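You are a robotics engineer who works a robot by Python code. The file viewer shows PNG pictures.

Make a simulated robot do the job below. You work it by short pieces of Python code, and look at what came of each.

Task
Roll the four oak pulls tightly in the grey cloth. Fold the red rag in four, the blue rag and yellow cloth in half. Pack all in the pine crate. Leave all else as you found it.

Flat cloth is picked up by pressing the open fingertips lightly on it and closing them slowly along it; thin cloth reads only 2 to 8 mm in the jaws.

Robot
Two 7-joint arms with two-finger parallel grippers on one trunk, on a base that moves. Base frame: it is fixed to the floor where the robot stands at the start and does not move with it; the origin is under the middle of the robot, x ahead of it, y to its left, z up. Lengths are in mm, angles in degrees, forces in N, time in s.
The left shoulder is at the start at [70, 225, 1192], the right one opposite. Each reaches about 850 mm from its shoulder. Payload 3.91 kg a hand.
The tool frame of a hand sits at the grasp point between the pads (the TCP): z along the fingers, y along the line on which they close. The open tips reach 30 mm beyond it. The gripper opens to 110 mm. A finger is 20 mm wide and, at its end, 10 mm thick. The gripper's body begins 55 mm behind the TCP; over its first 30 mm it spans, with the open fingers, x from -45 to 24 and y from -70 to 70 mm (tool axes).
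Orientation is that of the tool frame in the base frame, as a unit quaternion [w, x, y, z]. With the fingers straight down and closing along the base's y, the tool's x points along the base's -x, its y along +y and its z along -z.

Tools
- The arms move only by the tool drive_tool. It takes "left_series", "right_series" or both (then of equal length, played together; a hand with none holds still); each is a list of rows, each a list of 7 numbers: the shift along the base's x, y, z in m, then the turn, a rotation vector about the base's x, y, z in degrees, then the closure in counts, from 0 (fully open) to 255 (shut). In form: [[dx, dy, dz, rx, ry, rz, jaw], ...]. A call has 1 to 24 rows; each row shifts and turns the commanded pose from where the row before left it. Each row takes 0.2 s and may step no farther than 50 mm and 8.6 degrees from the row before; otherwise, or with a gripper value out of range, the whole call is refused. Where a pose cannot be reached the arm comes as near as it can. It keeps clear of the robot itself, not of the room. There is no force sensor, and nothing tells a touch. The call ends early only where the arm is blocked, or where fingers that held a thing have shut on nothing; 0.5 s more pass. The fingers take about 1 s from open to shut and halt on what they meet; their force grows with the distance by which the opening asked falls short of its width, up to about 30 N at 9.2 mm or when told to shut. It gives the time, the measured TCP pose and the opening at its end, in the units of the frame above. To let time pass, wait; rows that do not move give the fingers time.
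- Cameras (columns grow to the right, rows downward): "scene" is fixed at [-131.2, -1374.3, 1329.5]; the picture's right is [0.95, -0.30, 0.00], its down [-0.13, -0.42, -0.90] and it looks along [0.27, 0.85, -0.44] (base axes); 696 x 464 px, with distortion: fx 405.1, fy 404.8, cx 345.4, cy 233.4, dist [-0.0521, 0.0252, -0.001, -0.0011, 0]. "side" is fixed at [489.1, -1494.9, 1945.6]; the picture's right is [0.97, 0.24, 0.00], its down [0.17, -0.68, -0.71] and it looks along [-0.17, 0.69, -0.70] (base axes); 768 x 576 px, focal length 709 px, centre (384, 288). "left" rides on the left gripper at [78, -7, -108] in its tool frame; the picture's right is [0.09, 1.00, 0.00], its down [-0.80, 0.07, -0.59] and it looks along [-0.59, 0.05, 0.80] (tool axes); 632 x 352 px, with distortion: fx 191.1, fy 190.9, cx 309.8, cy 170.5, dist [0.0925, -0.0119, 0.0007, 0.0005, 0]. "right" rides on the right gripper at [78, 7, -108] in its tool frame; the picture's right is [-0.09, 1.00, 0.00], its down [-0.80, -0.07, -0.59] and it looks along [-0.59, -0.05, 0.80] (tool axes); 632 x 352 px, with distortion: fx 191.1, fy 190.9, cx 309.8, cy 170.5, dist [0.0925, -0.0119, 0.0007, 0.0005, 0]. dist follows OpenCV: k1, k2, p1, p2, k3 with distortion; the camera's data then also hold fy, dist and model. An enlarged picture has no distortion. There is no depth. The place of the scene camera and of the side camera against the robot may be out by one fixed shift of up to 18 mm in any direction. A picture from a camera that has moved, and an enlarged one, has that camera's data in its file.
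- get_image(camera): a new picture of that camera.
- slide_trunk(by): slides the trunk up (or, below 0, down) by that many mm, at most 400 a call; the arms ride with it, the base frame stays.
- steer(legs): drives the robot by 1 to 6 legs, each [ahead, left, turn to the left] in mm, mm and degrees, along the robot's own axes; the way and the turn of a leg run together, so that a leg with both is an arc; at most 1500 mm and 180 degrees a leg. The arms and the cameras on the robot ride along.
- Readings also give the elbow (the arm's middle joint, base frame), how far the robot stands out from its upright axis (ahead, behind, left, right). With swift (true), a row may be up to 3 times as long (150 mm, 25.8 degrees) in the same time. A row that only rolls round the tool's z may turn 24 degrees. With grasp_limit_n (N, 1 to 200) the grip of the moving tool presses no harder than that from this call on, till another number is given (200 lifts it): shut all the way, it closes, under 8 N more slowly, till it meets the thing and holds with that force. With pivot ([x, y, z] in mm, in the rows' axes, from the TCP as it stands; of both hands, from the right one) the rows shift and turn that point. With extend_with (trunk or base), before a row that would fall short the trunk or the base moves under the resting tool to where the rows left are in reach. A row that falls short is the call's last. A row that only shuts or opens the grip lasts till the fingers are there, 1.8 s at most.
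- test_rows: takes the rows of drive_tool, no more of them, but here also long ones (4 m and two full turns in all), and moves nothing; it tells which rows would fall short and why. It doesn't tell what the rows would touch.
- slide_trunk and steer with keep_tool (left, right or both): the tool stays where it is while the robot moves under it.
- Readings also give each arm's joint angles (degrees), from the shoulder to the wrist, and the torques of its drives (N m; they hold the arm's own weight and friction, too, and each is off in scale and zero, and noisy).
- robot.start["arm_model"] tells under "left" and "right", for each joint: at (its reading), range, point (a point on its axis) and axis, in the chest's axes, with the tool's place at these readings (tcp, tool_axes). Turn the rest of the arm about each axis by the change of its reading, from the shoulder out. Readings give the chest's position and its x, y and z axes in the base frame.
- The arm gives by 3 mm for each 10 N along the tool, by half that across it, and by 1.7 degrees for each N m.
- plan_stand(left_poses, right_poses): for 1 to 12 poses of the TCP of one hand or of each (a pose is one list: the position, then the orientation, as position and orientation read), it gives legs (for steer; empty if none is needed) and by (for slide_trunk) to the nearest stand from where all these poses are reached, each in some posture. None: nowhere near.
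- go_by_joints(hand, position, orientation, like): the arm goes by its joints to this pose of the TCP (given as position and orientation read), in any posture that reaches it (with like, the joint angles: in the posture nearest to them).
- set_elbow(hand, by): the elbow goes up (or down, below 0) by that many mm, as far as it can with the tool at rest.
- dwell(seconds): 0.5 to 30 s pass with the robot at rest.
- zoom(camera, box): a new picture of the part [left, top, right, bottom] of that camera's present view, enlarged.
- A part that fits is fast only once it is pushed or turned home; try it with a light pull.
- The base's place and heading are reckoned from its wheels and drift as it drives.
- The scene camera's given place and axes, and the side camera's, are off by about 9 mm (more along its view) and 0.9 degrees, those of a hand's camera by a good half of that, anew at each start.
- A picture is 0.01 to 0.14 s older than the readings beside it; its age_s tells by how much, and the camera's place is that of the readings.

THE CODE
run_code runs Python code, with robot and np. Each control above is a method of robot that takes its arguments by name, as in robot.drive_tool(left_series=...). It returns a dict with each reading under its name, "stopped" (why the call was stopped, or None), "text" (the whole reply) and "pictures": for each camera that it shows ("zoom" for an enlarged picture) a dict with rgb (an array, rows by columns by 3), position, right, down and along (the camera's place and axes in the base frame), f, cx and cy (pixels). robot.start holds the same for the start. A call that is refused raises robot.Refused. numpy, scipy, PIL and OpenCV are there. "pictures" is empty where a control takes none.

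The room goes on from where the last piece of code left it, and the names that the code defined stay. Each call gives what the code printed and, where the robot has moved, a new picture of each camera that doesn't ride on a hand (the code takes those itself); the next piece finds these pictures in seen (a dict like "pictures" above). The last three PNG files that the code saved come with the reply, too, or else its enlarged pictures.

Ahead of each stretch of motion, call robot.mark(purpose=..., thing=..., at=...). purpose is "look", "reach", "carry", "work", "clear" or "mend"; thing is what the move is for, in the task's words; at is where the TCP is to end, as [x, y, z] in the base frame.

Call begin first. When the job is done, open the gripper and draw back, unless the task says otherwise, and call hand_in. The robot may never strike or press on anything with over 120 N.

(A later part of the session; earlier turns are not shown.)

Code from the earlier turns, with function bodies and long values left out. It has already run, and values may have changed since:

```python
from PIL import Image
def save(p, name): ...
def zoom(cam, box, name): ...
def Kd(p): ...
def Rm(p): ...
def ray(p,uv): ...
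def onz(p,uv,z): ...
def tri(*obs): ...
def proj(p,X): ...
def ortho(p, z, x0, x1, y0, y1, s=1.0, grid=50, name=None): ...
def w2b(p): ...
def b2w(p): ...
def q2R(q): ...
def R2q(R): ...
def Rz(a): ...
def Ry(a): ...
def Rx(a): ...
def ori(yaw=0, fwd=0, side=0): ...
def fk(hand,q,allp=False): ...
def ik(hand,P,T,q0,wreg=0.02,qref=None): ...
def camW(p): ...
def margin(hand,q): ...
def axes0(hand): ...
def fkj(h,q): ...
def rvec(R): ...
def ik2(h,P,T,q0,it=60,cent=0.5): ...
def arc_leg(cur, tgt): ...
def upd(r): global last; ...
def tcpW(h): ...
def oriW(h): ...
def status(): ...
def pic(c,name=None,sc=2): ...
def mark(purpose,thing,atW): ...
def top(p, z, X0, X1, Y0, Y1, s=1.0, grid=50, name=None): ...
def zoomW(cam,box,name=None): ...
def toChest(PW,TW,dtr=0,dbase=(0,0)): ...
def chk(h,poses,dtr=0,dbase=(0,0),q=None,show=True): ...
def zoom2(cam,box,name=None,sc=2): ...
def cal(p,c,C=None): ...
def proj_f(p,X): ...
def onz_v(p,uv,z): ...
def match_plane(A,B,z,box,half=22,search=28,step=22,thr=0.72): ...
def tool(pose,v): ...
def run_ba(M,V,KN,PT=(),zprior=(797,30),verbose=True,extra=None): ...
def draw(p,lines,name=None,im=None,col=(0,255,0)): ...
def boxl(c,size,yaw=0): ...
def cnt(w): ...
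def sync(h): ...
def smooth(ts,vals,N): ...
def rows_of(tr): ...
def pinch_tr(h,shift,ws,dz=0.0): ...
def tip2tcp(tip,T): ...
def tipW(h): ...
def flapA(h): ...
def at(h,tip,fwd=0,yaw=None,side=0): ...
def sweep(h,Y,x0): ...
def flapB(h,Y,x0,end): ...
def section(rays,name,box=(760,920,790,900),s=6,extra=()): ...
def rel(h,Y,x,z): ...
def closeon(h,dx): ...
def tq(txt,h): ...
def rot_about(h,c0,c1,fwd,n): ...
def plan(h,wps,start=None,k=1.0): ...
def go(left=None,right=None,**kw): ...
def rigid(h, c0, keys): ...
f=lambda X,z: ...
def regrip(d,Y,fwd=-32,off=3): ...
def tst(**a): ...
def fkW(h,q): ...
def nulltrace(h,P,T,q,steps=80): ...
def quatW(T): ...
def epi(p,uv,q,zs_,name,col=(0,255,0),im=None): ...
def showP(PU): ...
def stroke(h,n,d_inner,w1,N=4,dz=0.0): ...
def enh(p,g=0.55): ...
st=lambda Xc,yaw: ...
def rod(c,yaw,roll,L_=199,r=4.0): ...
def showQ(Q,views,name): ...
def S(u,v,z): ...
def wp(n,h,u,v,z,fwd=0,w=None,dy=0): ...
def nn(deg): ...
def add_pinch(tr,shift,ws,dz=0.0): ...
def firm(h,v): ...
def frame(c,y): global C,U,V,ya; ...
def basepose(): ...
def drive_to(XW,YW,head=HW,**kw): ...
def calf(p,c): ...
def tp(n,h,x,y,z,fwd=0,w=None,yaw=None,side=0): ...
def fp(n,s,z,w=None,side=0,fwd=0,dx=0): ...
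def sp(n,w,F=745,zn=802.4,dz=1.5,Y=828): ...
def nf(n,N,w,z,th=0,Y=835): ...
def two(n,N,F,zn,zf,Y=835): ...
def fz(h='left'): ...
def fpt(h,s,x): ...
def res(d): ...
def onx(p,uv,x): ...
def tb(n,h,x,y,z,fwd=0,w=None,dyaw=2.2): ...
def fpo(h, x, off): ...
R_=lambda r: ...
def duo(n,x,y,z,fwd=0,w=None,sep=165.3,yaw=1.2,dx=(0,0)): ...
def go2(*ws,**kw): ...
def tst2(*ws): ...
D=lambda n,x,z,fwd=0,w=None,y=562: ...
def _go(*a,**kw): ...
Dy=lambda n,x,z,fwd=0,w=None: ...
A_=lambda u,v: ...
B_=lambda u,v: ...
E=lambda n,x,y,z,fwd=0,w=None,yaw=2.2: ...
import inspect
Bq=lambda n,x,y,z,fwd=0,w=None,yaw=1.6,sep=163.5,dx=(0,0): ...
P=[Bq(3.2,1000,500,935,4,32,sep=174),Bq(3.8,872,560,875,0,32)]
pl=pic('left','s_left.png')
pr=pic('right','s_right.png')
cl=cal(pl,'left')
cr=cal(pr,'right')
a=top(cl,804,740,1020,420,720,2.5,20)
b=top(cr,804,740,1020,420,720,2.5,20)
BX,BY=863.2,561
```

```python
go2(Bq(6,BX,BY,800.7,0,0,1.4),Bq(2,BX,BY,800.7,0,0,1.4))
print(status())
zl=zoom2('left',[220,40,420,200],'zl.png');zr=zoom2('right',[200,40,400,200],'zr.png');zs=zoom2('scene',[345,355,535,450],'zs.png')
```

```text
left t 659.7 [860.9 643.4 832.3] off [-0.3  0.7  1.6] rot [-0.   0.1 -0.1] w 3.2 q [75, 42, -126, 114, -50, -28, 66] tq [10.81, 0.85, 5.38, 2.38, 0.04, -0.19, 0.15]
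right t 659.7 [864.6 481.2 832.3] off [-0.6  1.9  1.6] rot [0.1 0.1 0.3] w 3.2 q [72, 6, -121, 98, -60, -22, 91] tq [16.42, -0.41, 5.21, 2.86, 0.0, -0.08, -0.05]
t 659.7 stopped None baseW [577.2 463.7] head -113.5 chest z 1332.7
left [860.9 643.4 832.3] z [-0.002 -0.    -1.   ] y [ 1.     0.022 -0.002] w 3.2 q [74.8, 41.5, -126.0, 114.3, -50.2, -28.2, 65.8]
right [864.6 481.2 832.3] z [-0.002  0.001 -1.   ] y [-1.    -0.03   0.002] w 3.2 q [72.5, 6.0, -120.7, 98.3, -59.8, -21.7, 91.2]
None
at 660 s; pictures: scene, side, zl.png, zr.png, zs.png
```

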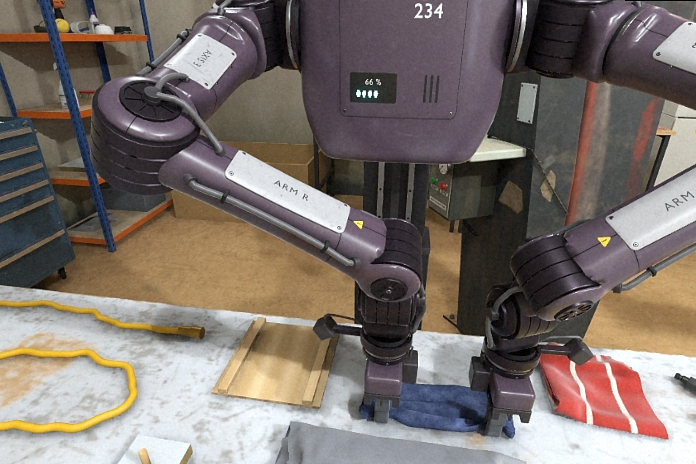

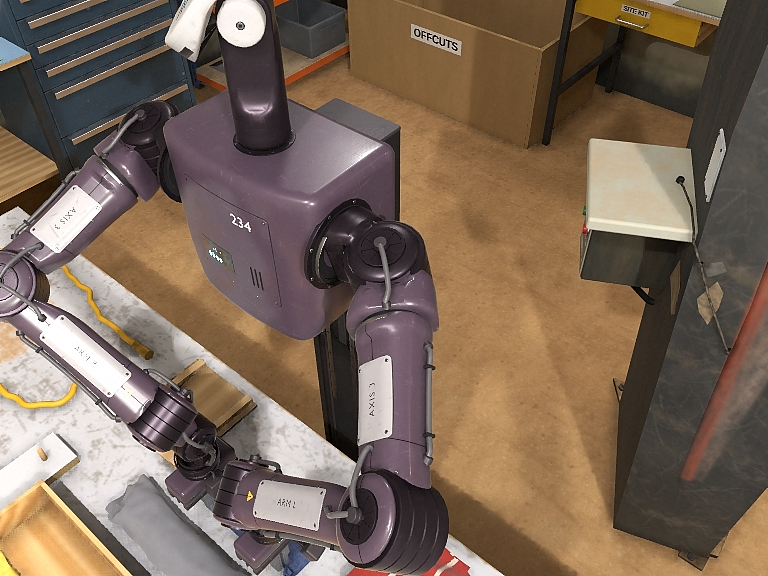

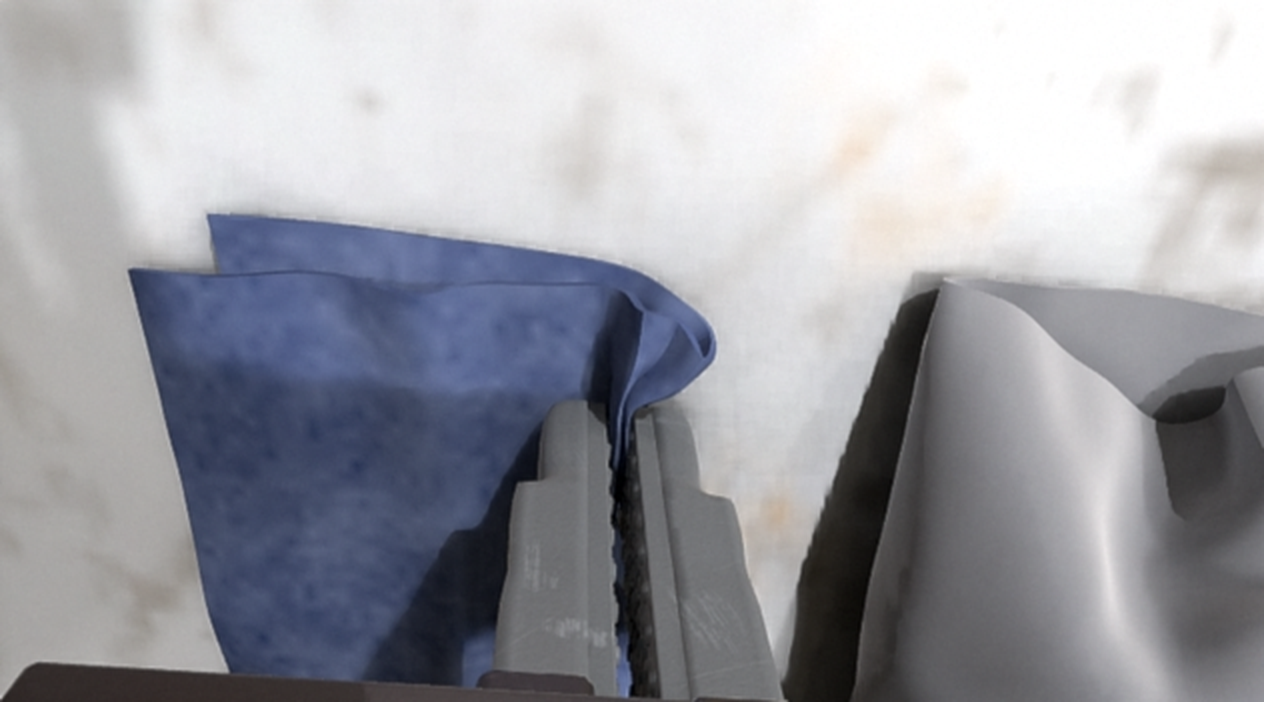

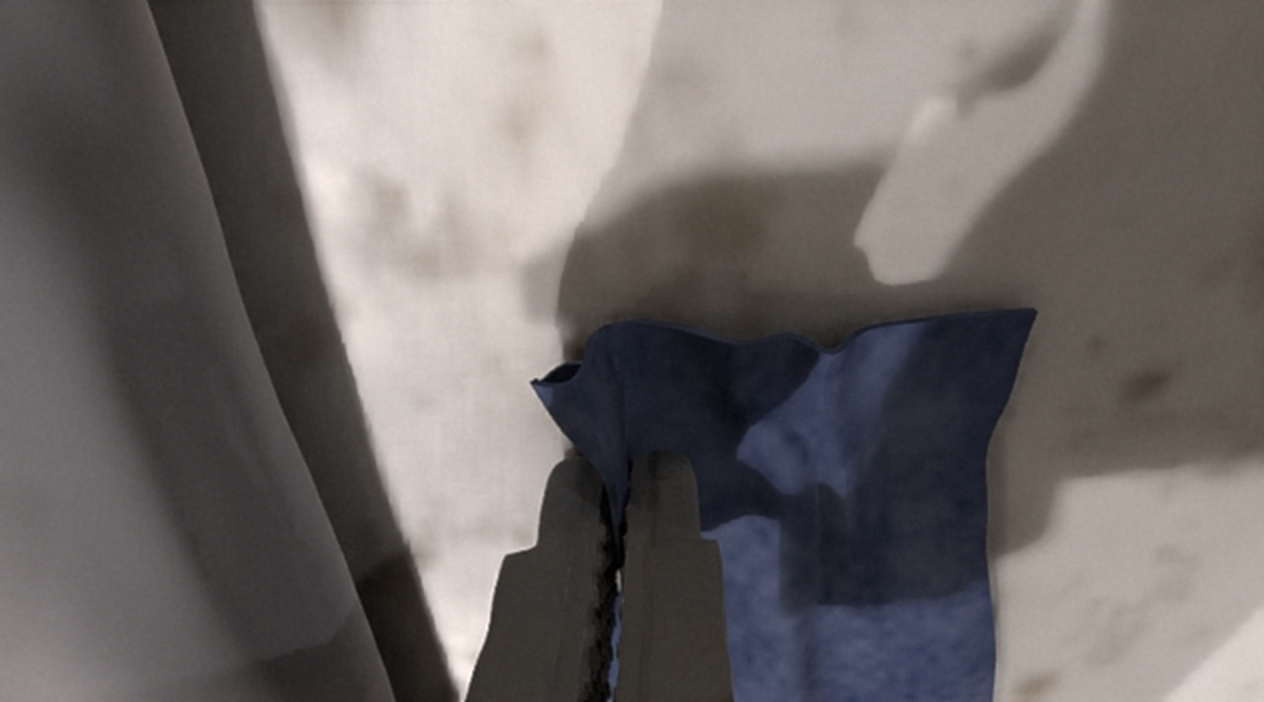

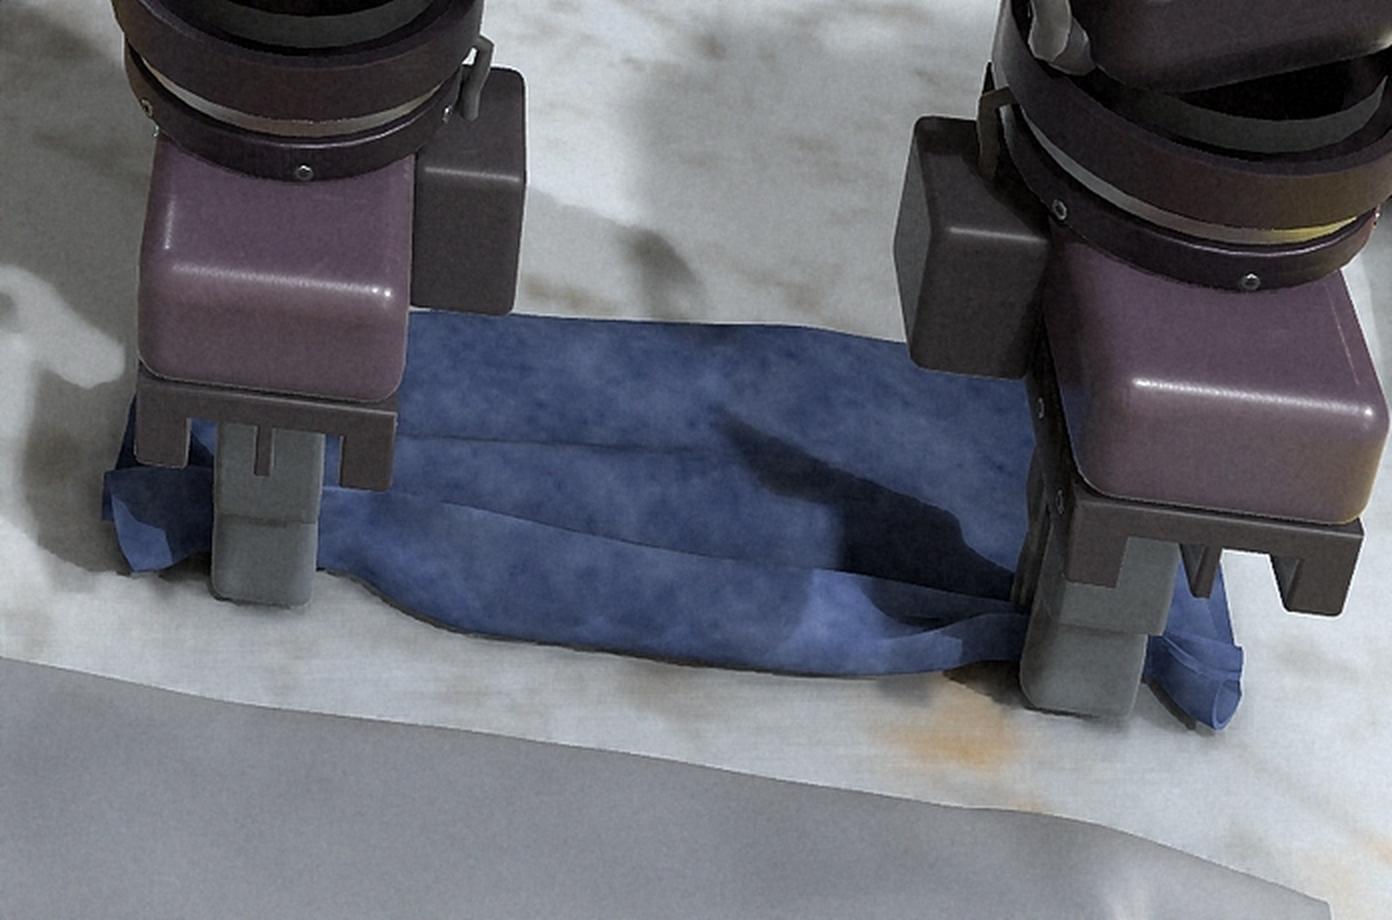

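```python
P=[Bq(1.8,BX,BY,828,0,None,1.4),Bq(2.2,868,559,895,1,None,1.4),Bq(2.2,895,548,965,4,None,1.4)]
print(tst2(*P))
mark('carry','blue rag',Bq(1,1185,400,822,18)['left'][1])
go2(*P)
print(status())
zl=zoom2('left',[220,40,420,200],'zl.png');zr=zoom2('right',[200,40,400,200],'zr.png');zs=zoom2('scene',[335,300,575,460],'zs.png')
```

```text
every row is in reach
left t 662.3 [890.6 630.4 995.1] off [-0.3  0.8  0.2] rot [-0.2  0.1 -0.1] w 3.2 q [96, 46, -114, 134, -72, -15, 85] tq [12.2, 0.23, 7.21, 1.08, -0.01, -0.07, -0.05]
right t 662.3 [894.3 467.1 994.3] off [-0.6  0.9 -0.6] rot [0.1 0.2 0.3] w 3.2 q [97, 11, -112, 120, -70, -7, 106] tq [17.71, 1.2, 6.35, 1.19, -0.05, -0.17, 0.01]
t 662.3 stopped None baseW [577.2 463.7] head -113.5 chest z 1333.7
left [890.6 630.4 995.1] z [ 0.068 -0.002 -0.998] y [0.997 0.024 0.068] w 3.2 q [95.7, 46.0, -114.3, 134.0, -72.0, -15.0, 84.9]
right [894.3 467.1 994.3] z [ 0.067  0.004 -0.998] y [-0.997 -0.03  -0.067] w 3.2 q [97.2, 11.2, -111.7, 119.5, -69.8, -7.4, 106.5]
None
at 664 s; pictures: scene, side, zl.png, zr.png, zs.png
```

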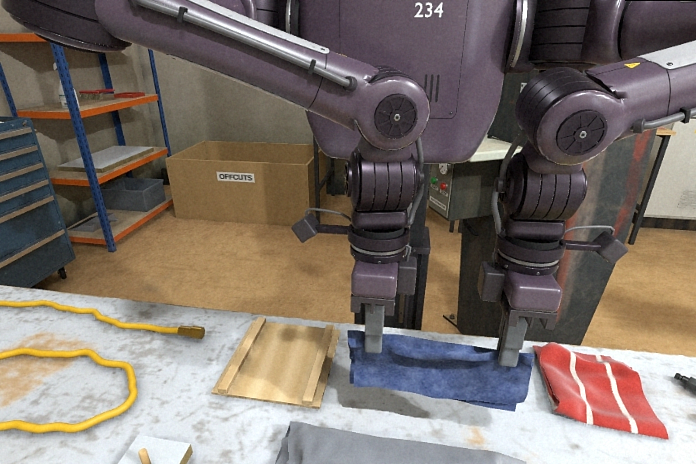

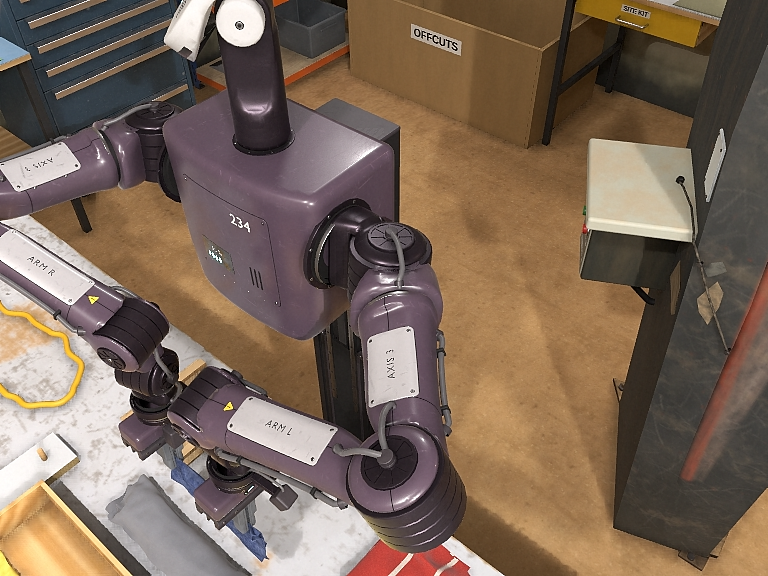

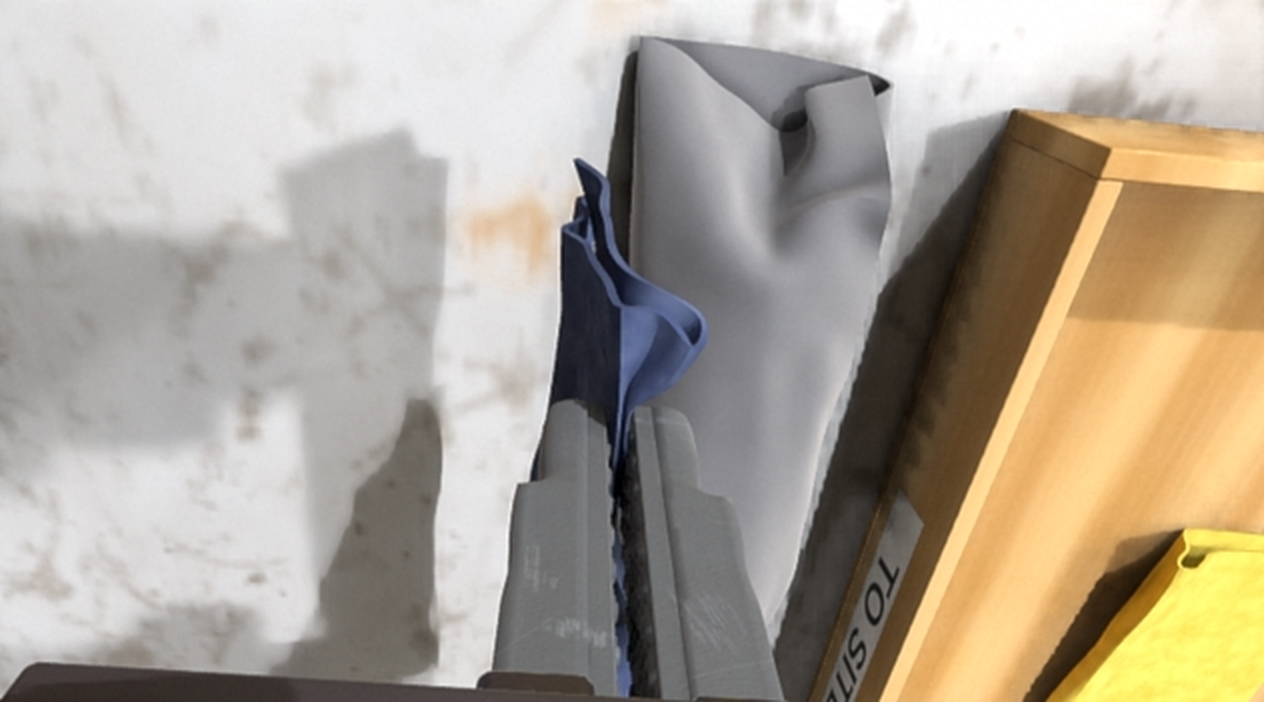

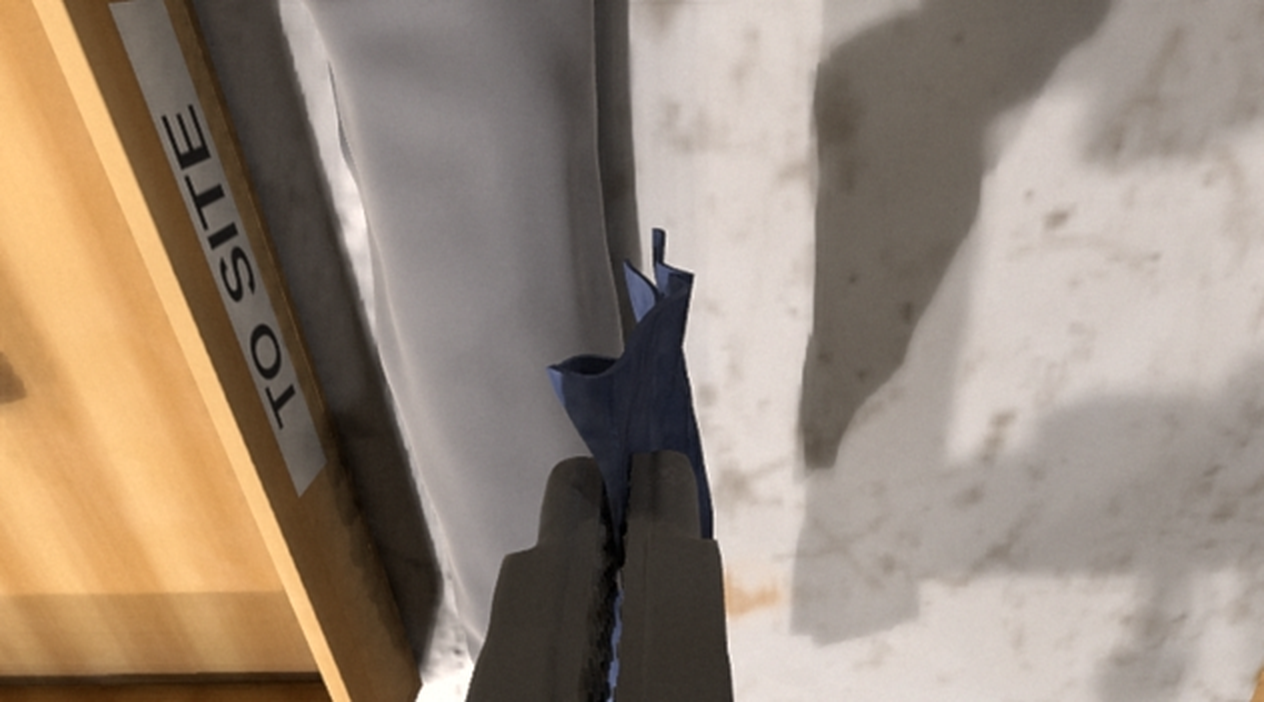

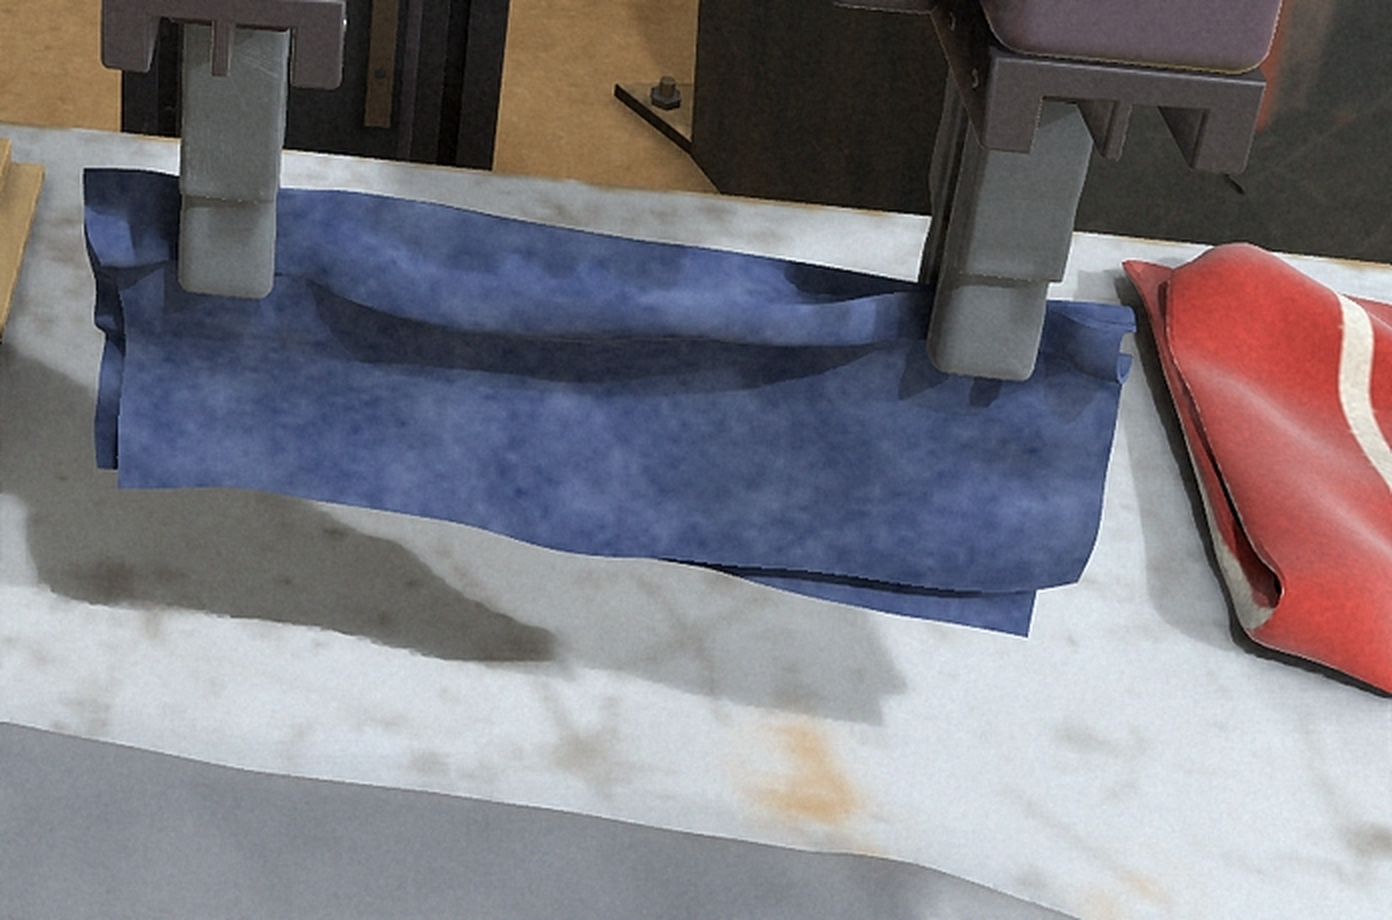

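```python
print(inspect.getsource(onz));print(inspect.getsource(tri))
def onx(p,u,v,X):
    P0=onz(p,u,v,800);C=np.array(p['position']);t=(X-C[0])/(P0[0]-C[0]);return C+t*(P0-C)
cs=calf(zs,'scene')
for nm,(u,v) in dict(tipR=(226,297),tipL=(982,380),hemR=(120,487),hemR2=(98,467),hemM=(600,556),hemL=(1078,582),hemL2=(1028,636),topL=(1133,310),topR=(85,170)).items():
    print(nm,np.round(onx(cs,u,v,897)))
zl=zoom2('left',[360,140,460,220],'zl.png');zsd=zoom2('side',[0,470,140,576],'zs.png')
pr=pic('right','s_right.png')
```

```text
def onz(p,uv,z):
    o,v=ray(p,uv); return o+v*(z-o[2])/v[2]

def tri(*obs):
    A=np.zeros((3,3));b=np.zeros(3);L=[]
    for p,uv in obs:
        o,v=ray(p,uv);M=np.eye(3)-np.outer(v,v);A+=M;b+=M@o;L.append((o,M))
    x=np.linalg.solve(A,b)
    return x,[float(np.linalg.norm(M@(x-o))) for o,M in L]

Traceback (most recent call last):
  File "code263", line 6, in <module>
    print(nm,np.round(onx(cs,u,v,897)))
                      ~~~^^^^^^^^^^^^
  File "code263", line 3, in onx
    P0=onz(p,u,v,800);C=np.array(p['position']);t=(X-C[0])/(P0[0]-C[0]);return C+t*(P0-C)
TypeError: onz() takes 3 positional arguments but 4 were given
at 664 s; pictures: none, as the robot has not moved
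```

```python
def onx(p,uv,X):
    o,v=ray(p,uv);return o+v*(X-o[0])/v[0]
cs=calf(zs,'scene')
for nm,uv in dict(tipR=(226,297),tipL=(982,380),hemR=(120,487),hemR2=(98,467),hemM=(600,556),hemL=(1078,582),hemL2=(1028,636),topL=(1133,310),topR=(85,170)).items():
    print(nm,np.round(onx(cs,uv,897)))
zl=zoom2('left',[360,140,460,220],'zl.png');zsd=zoom2('side',[0,470,140,576],'zs.png')
pr=pic('right','s_right.png')
```

```text
tipR [897. 467. 954.]
tipL [897. 633. 957.]
hemR [897. 442. 891.]
hemR2 [897. 437. 896.]
hemM [897. 557. 890.]
hemL [897. 662. 902.]
hemL2 [897. 655. 883.]
topL [897. 659. 981.]
topR [897. 434. 986.]
at 664 s; pictures: zl.png, zs.png, s_right.png
```

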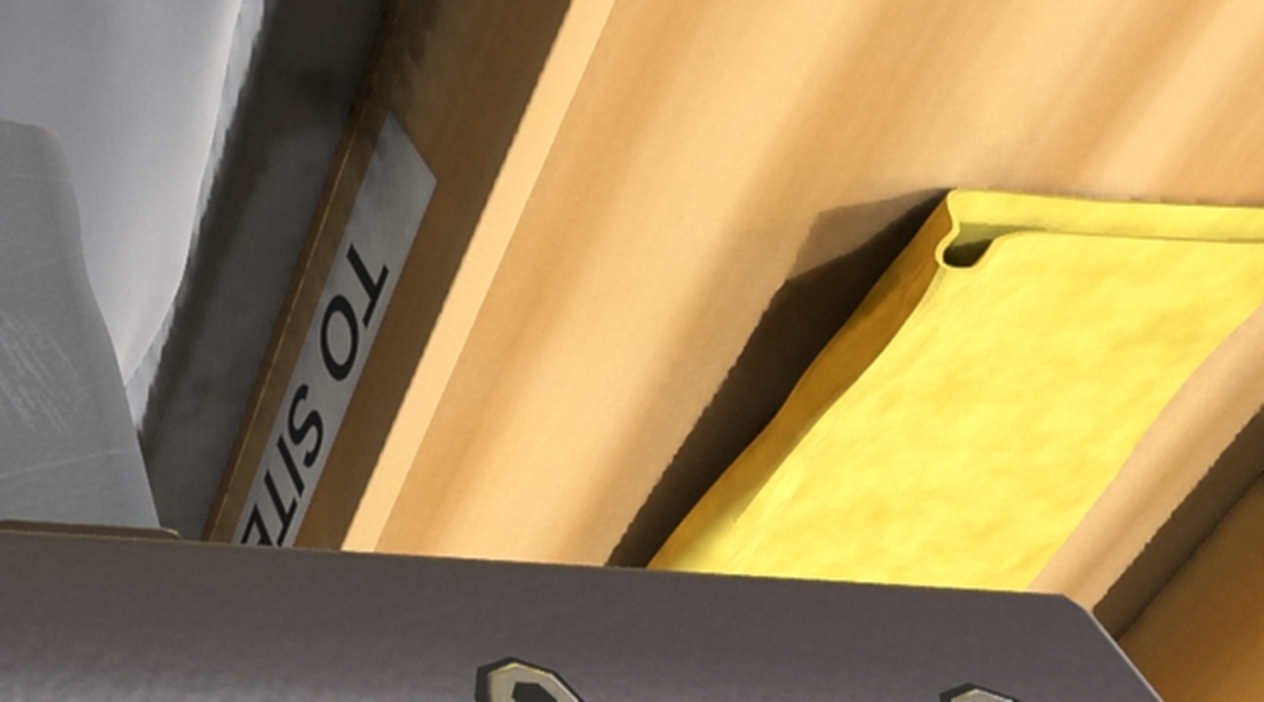

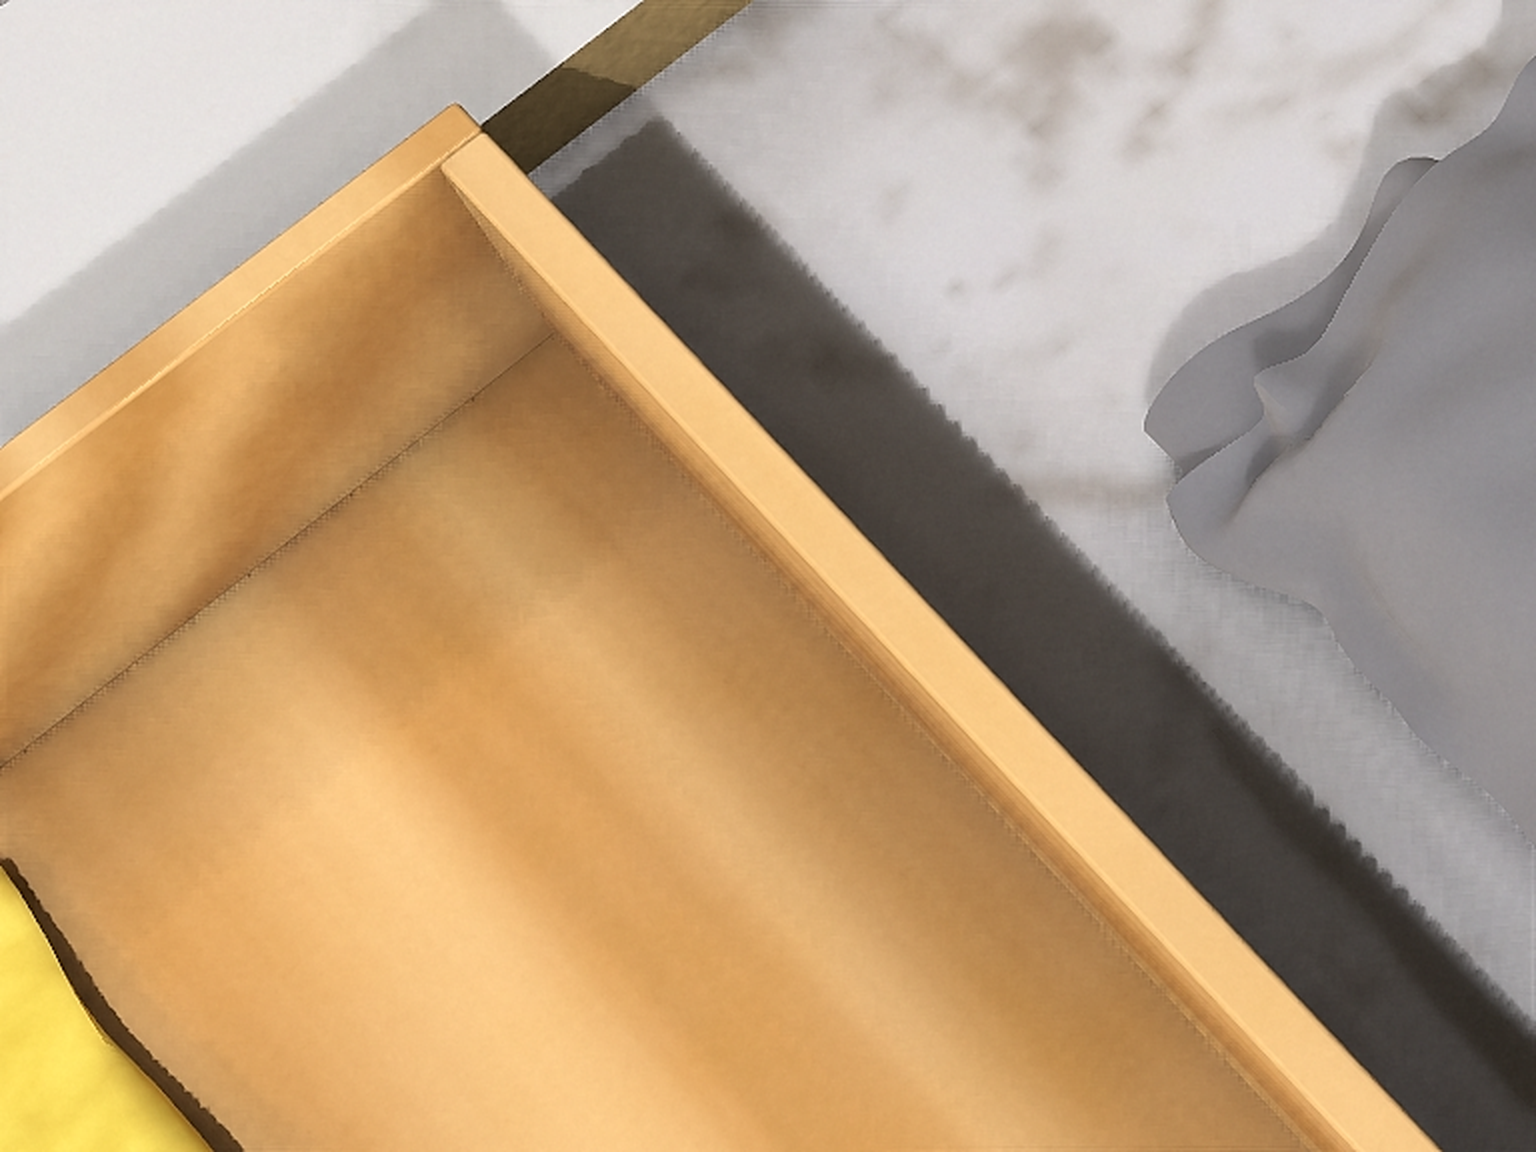

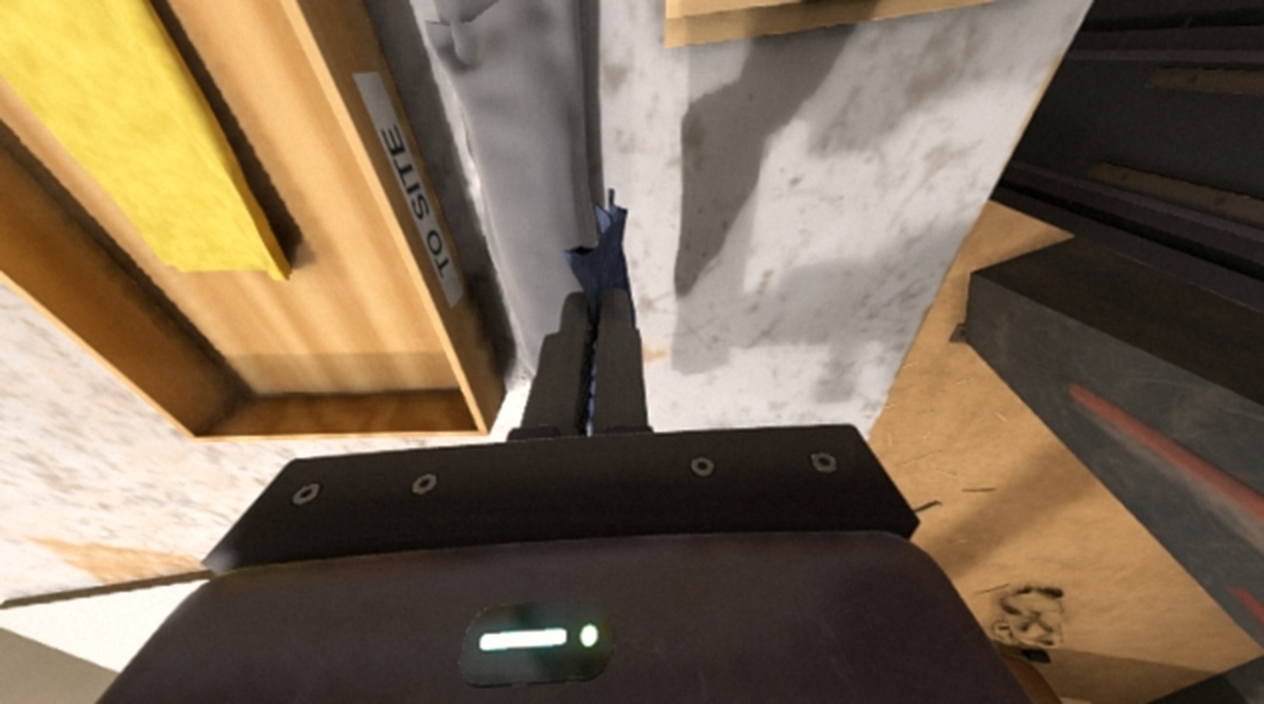

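```python
YB=399;S=166
P=[Bq(3.4,1020,490,968,13,None,1.4,165),Bq(3.6,1170,425,960,23,None,1.4,S),Bq(3,1278,YB+1,925,30,None,1.4,S),Bq(1.6,1289,YB,900,31,None,1.4,S)]
Q=[Bq(1.2,1283,YB,882,31,None,1.4,S),Bq(1.5,1257,YB,853,32,None,1.4,S),Bq(1.5,1230,YB,830,32,None,1.4,S),Bq(1.5,1213,YB,820,32,None,1.4,S),Bq(2,1169,YB,825,32,None,1.4,S)]
print(tst2(*(P+Q)))
for h in('left','right'): chk(h,[(w[h][1],w[h][2]) for w in P+Q])
go2(*P)
print(status())
zl=zoom2('left',[220,40,420,200],'zl.png');zr=zoom2('right',[200,40,400,200],'zr.png')
```

```text
every row is in reach
left [1011.  572.  997.] err 0 worst 0 margin 15 [  96.   30. -112.  112.  -69.  -15.   81.] elbow [336. 360.  20.]
left [1156.  508.  988.] err 0 worst 0 margin 19 [  86.   13. -104.   78.  -65.  -21.   63.] elbow [362. 278. -22.]
left [1261.  483.  951.] err 0 worst 0 margin 22 [ 72.  -1. -88.  41. -51. -31.  29.] elbow [353. 205. -90.]
left [1272.  482.  926.] err 0 worst 0 margin 20 [ 64.  -3. -73.  35. -42. -40.  10.] elbow [ 338.  195. -125.]
left [1266.  482.  908.] err 0 worst 0 margin 21 [ 59.  -2. -66.  37. -35. -45.  -0.] elbow [ 327.  198. -148.]
left [1239.  482.  878.] err 0 worst 0 margin 25 [ 53.   2. -67.  45. -30. -48.  -2.] elbow [ 311.  218. -175.]
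left [1212.  482.  855.] err 0 worst 0 margin 28 [ 48.   5. -69.  51. -27. -50.  -2.] elbow [ 297.  233. -194.]
left [1195.  482.  845.] err 0 worst 0 margin 29 [ 46.   6. -69.  55. -25. -51.  -2.] elbow [ 287.  242. -204.]
left [1151.  482.  850.] err 0 worst 0 margin 35 [ 41.  12. -69.  68. -25. -58.   0.] elbow [ 268.  272. -218.]
right [1015.  407.  997.] err 0 worst 0 margin 17 [  97.   26. -113.  111.  -67.  -14.   84.] elbow [ 344. -335.   29.]
right [1160.  342.  988.] err 0 worst 0 margin 22 [  85.   35. -101.   89.  -62.  -23.   52.] elbow [ 323. -376.  -26.]
right [1265.  317.  951.] err 0 worst 0 margin 35 [ 71.  28. -87.  63. -49. -27.  24.] elbow [ 326. -347.  -85.]
right [1276.  316.  926.] err 0 worst 0 margin 39 [ 63.  26. -77.  57. -45. -31.  12.] elbow [ 318. -335. -119.]
right [1270.  316.  908.] err 0 worst 0 margin 42 [ 58.  25. -71.  57. -42. -34.   6.] elbow [ 308. -333. -140.]
right [1243.  316.  878.] err 0 worst 0 margin 48 [ 51.  28. -68.  63. -36. -38.   3.] elbow [ 285. -346. -164.]
right [1216.  316.  855.] err 0 worst 0 margin 52 [ 45.  30. -66.  67. -32. -40.  -0.] elbow [ 264. -356. -182.]
right [1199.  316.  845.] err 0 worst 0 margin 54 [ 41.  31. -64.  70. -30. -42.  -3.] elbow [ 250. -361. -192.]
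right [1155.  316.  850.] err 0 worst 0 margin 55 [ 35.  36. -62.  82. -29. -47.  -1.] elbow [ 221. -386. -198.]
left t 667.3 [1270.9  481.8  925.5] off [-0.6  0.2 -0.2] rot [-0.1  0.1 -0.3] w 3.2 q [81, -6, -118, 39, -45, -10, 51] tq [21.31, 0.48, 5.6, -3.55, 0.37, -0.65, 0.04]
right t 667.3 [1275.5  317.1  925.9] off [-0.1  1.5  0.2] rot [-0.1  0.   0.2] w 3.2 q [87, 20, -124, 62, -36, -10, 47] tq [28.03, 0.62, 5.81, -4.14, 0.65, -0.65, -0.08]
t 667.3 stopped None baseW [577.2 463.7] head -113.5 chest z 1331.2
left [1270.9  481.8  925.5] z [ 0.513  0.009 -0.858] y [0.858 0.018 0.513] w 3.2 q [80.6, -6.1, -118.5, 39.3, -45.0, -9.9, 51.2]
right [1275.5  317.1  925.9] z [ 0.514  0.013 -0.858] y [-0.857 -0.025 -0.514] w 3.2 q [87.1, 20.3, -123.6, 62.2, -36.3, -10.3, 47.0]
None
at 668 s; pictures: scene, side, zl.png, zr.png
```

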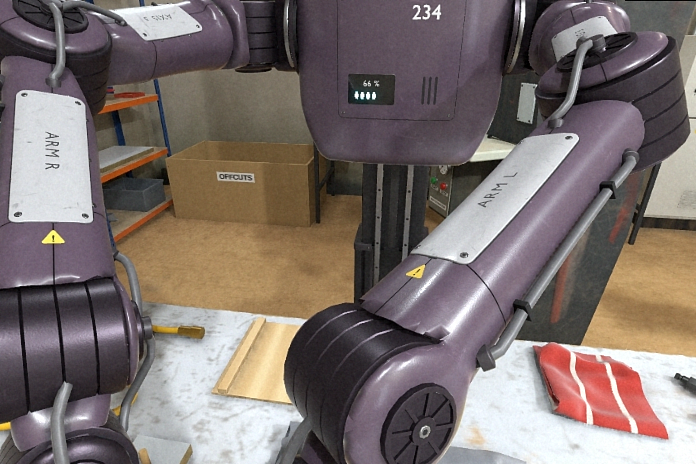

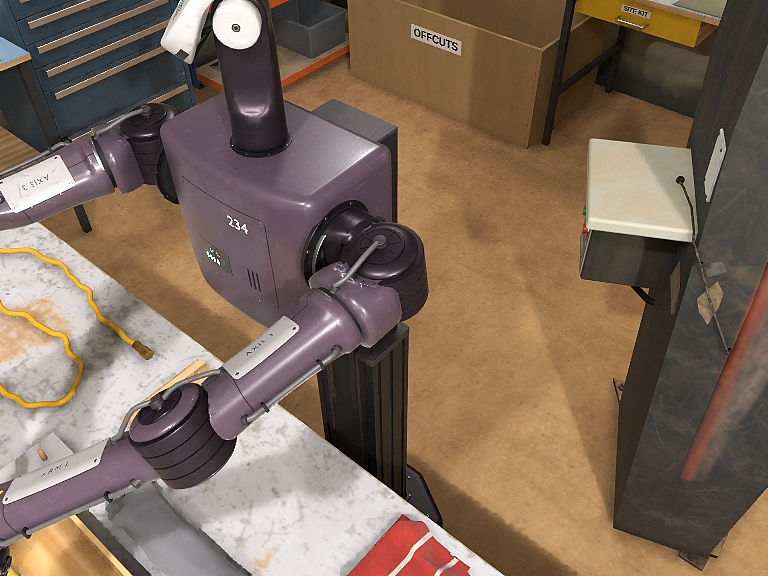

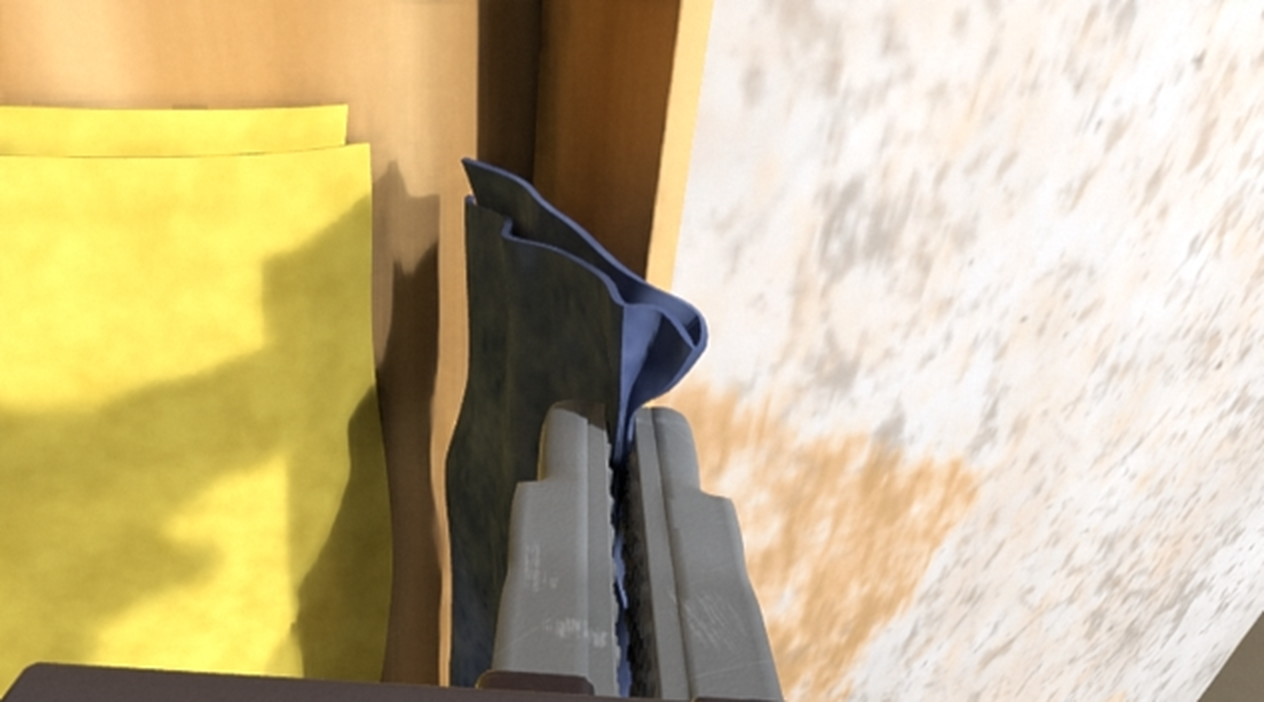

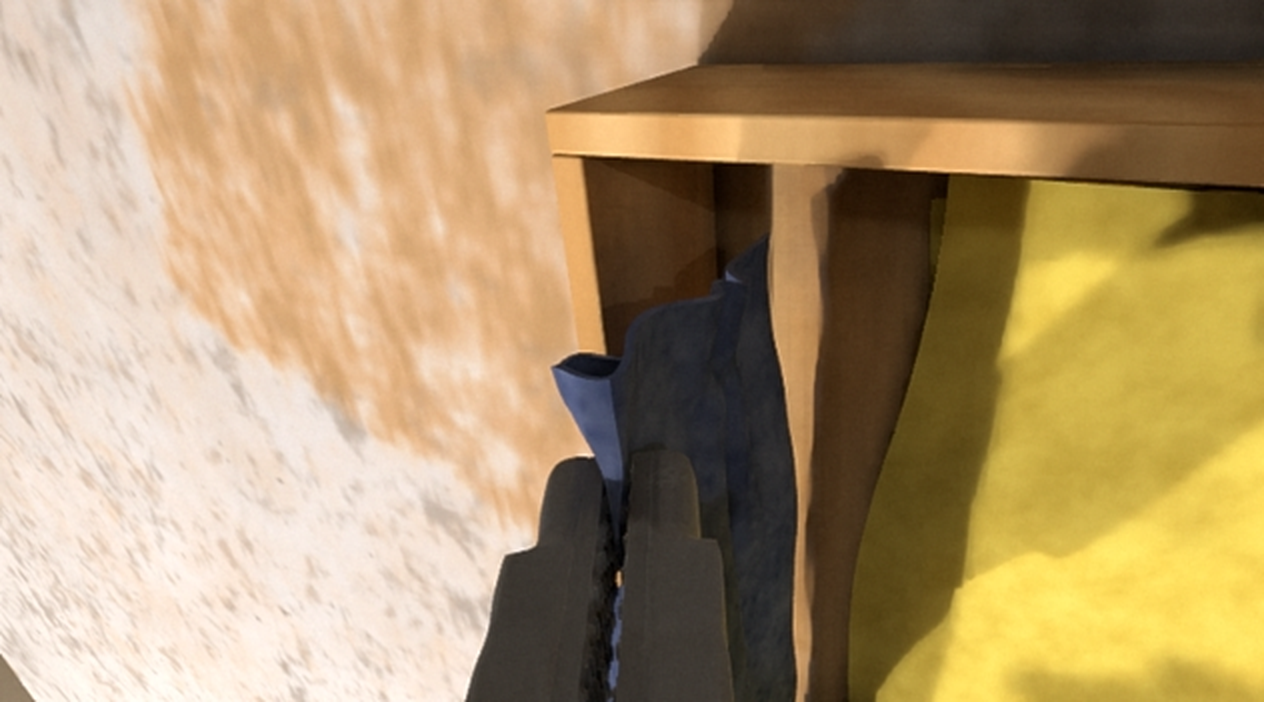

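```python
Q=[Bq(1.3,1280,YB,882,31,None,1.4,S),Bq(1.5,1256,YB,853,32,None,1.4,S),Bq(1.5,1231,YB,831,32,None,1.4,S),Bq(1.7,1213,YB,821.5,32,None,1.4,165)]
go2(*Q)
print(status())
zl=zoom2('left',[220,40,440,200],'zl.png');zr=zoom2('right',[180,40,400,200],'zr.png')
pl=pic('left');pr=pic('right')
cl=cal(pl,'left');cr=cal(pr,'right')
a=top(cl,811,1100,1340,240,600,2,50);b=top(cr,811,1100,1340,240,600,2,50)
Image.fromarray(np.hstack([a,b])).save('floor.png')
```

```text
left t 670.1 [1195.   481.9  846.9] off [-0.1  0.8 -0. ] rot [ 0.1 -0.1 -0. ] w 3.2 q [75, -1, -123, 55, -38, -23, 59] tq [19.3, -0.73, 7.14, -2.0, 0.26, -0.71, 0.09]
right t 670.1 [1199.2  317.5  847.7] off [0.1 1.4 0.8] rot [ 0.2  0.2 -0.2] w 3.2 q [77, 26, -122, 73, -29, -24, 45] tq [25.14, 0.88, 6.03, -1.65, 0.72, -0.67, -0.04]
t 670.1 stopped None baseW [577.2 463.7] head -113.5 chest z 1333.0
left [1195.   481.9  846.9] z [ 0.532  0.014 -0.847] y [0.847 0.02  0.532] w 3.2 q [74.9, -0.9, -122.9, 54.7, -38.4, -23.2, 58.7]
right [1199.2  317.5  847.7] z [ 0.527  0.014 -0.85 ] y [-0.85  -0.016 -0.527] w 3.2 q [77.4, 26.2, -122.3, 72.6, -28.7, -24.3, 45.3]
None
at 670 s; pictures: scene, side, zl.png, zr.png, floor.png
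```

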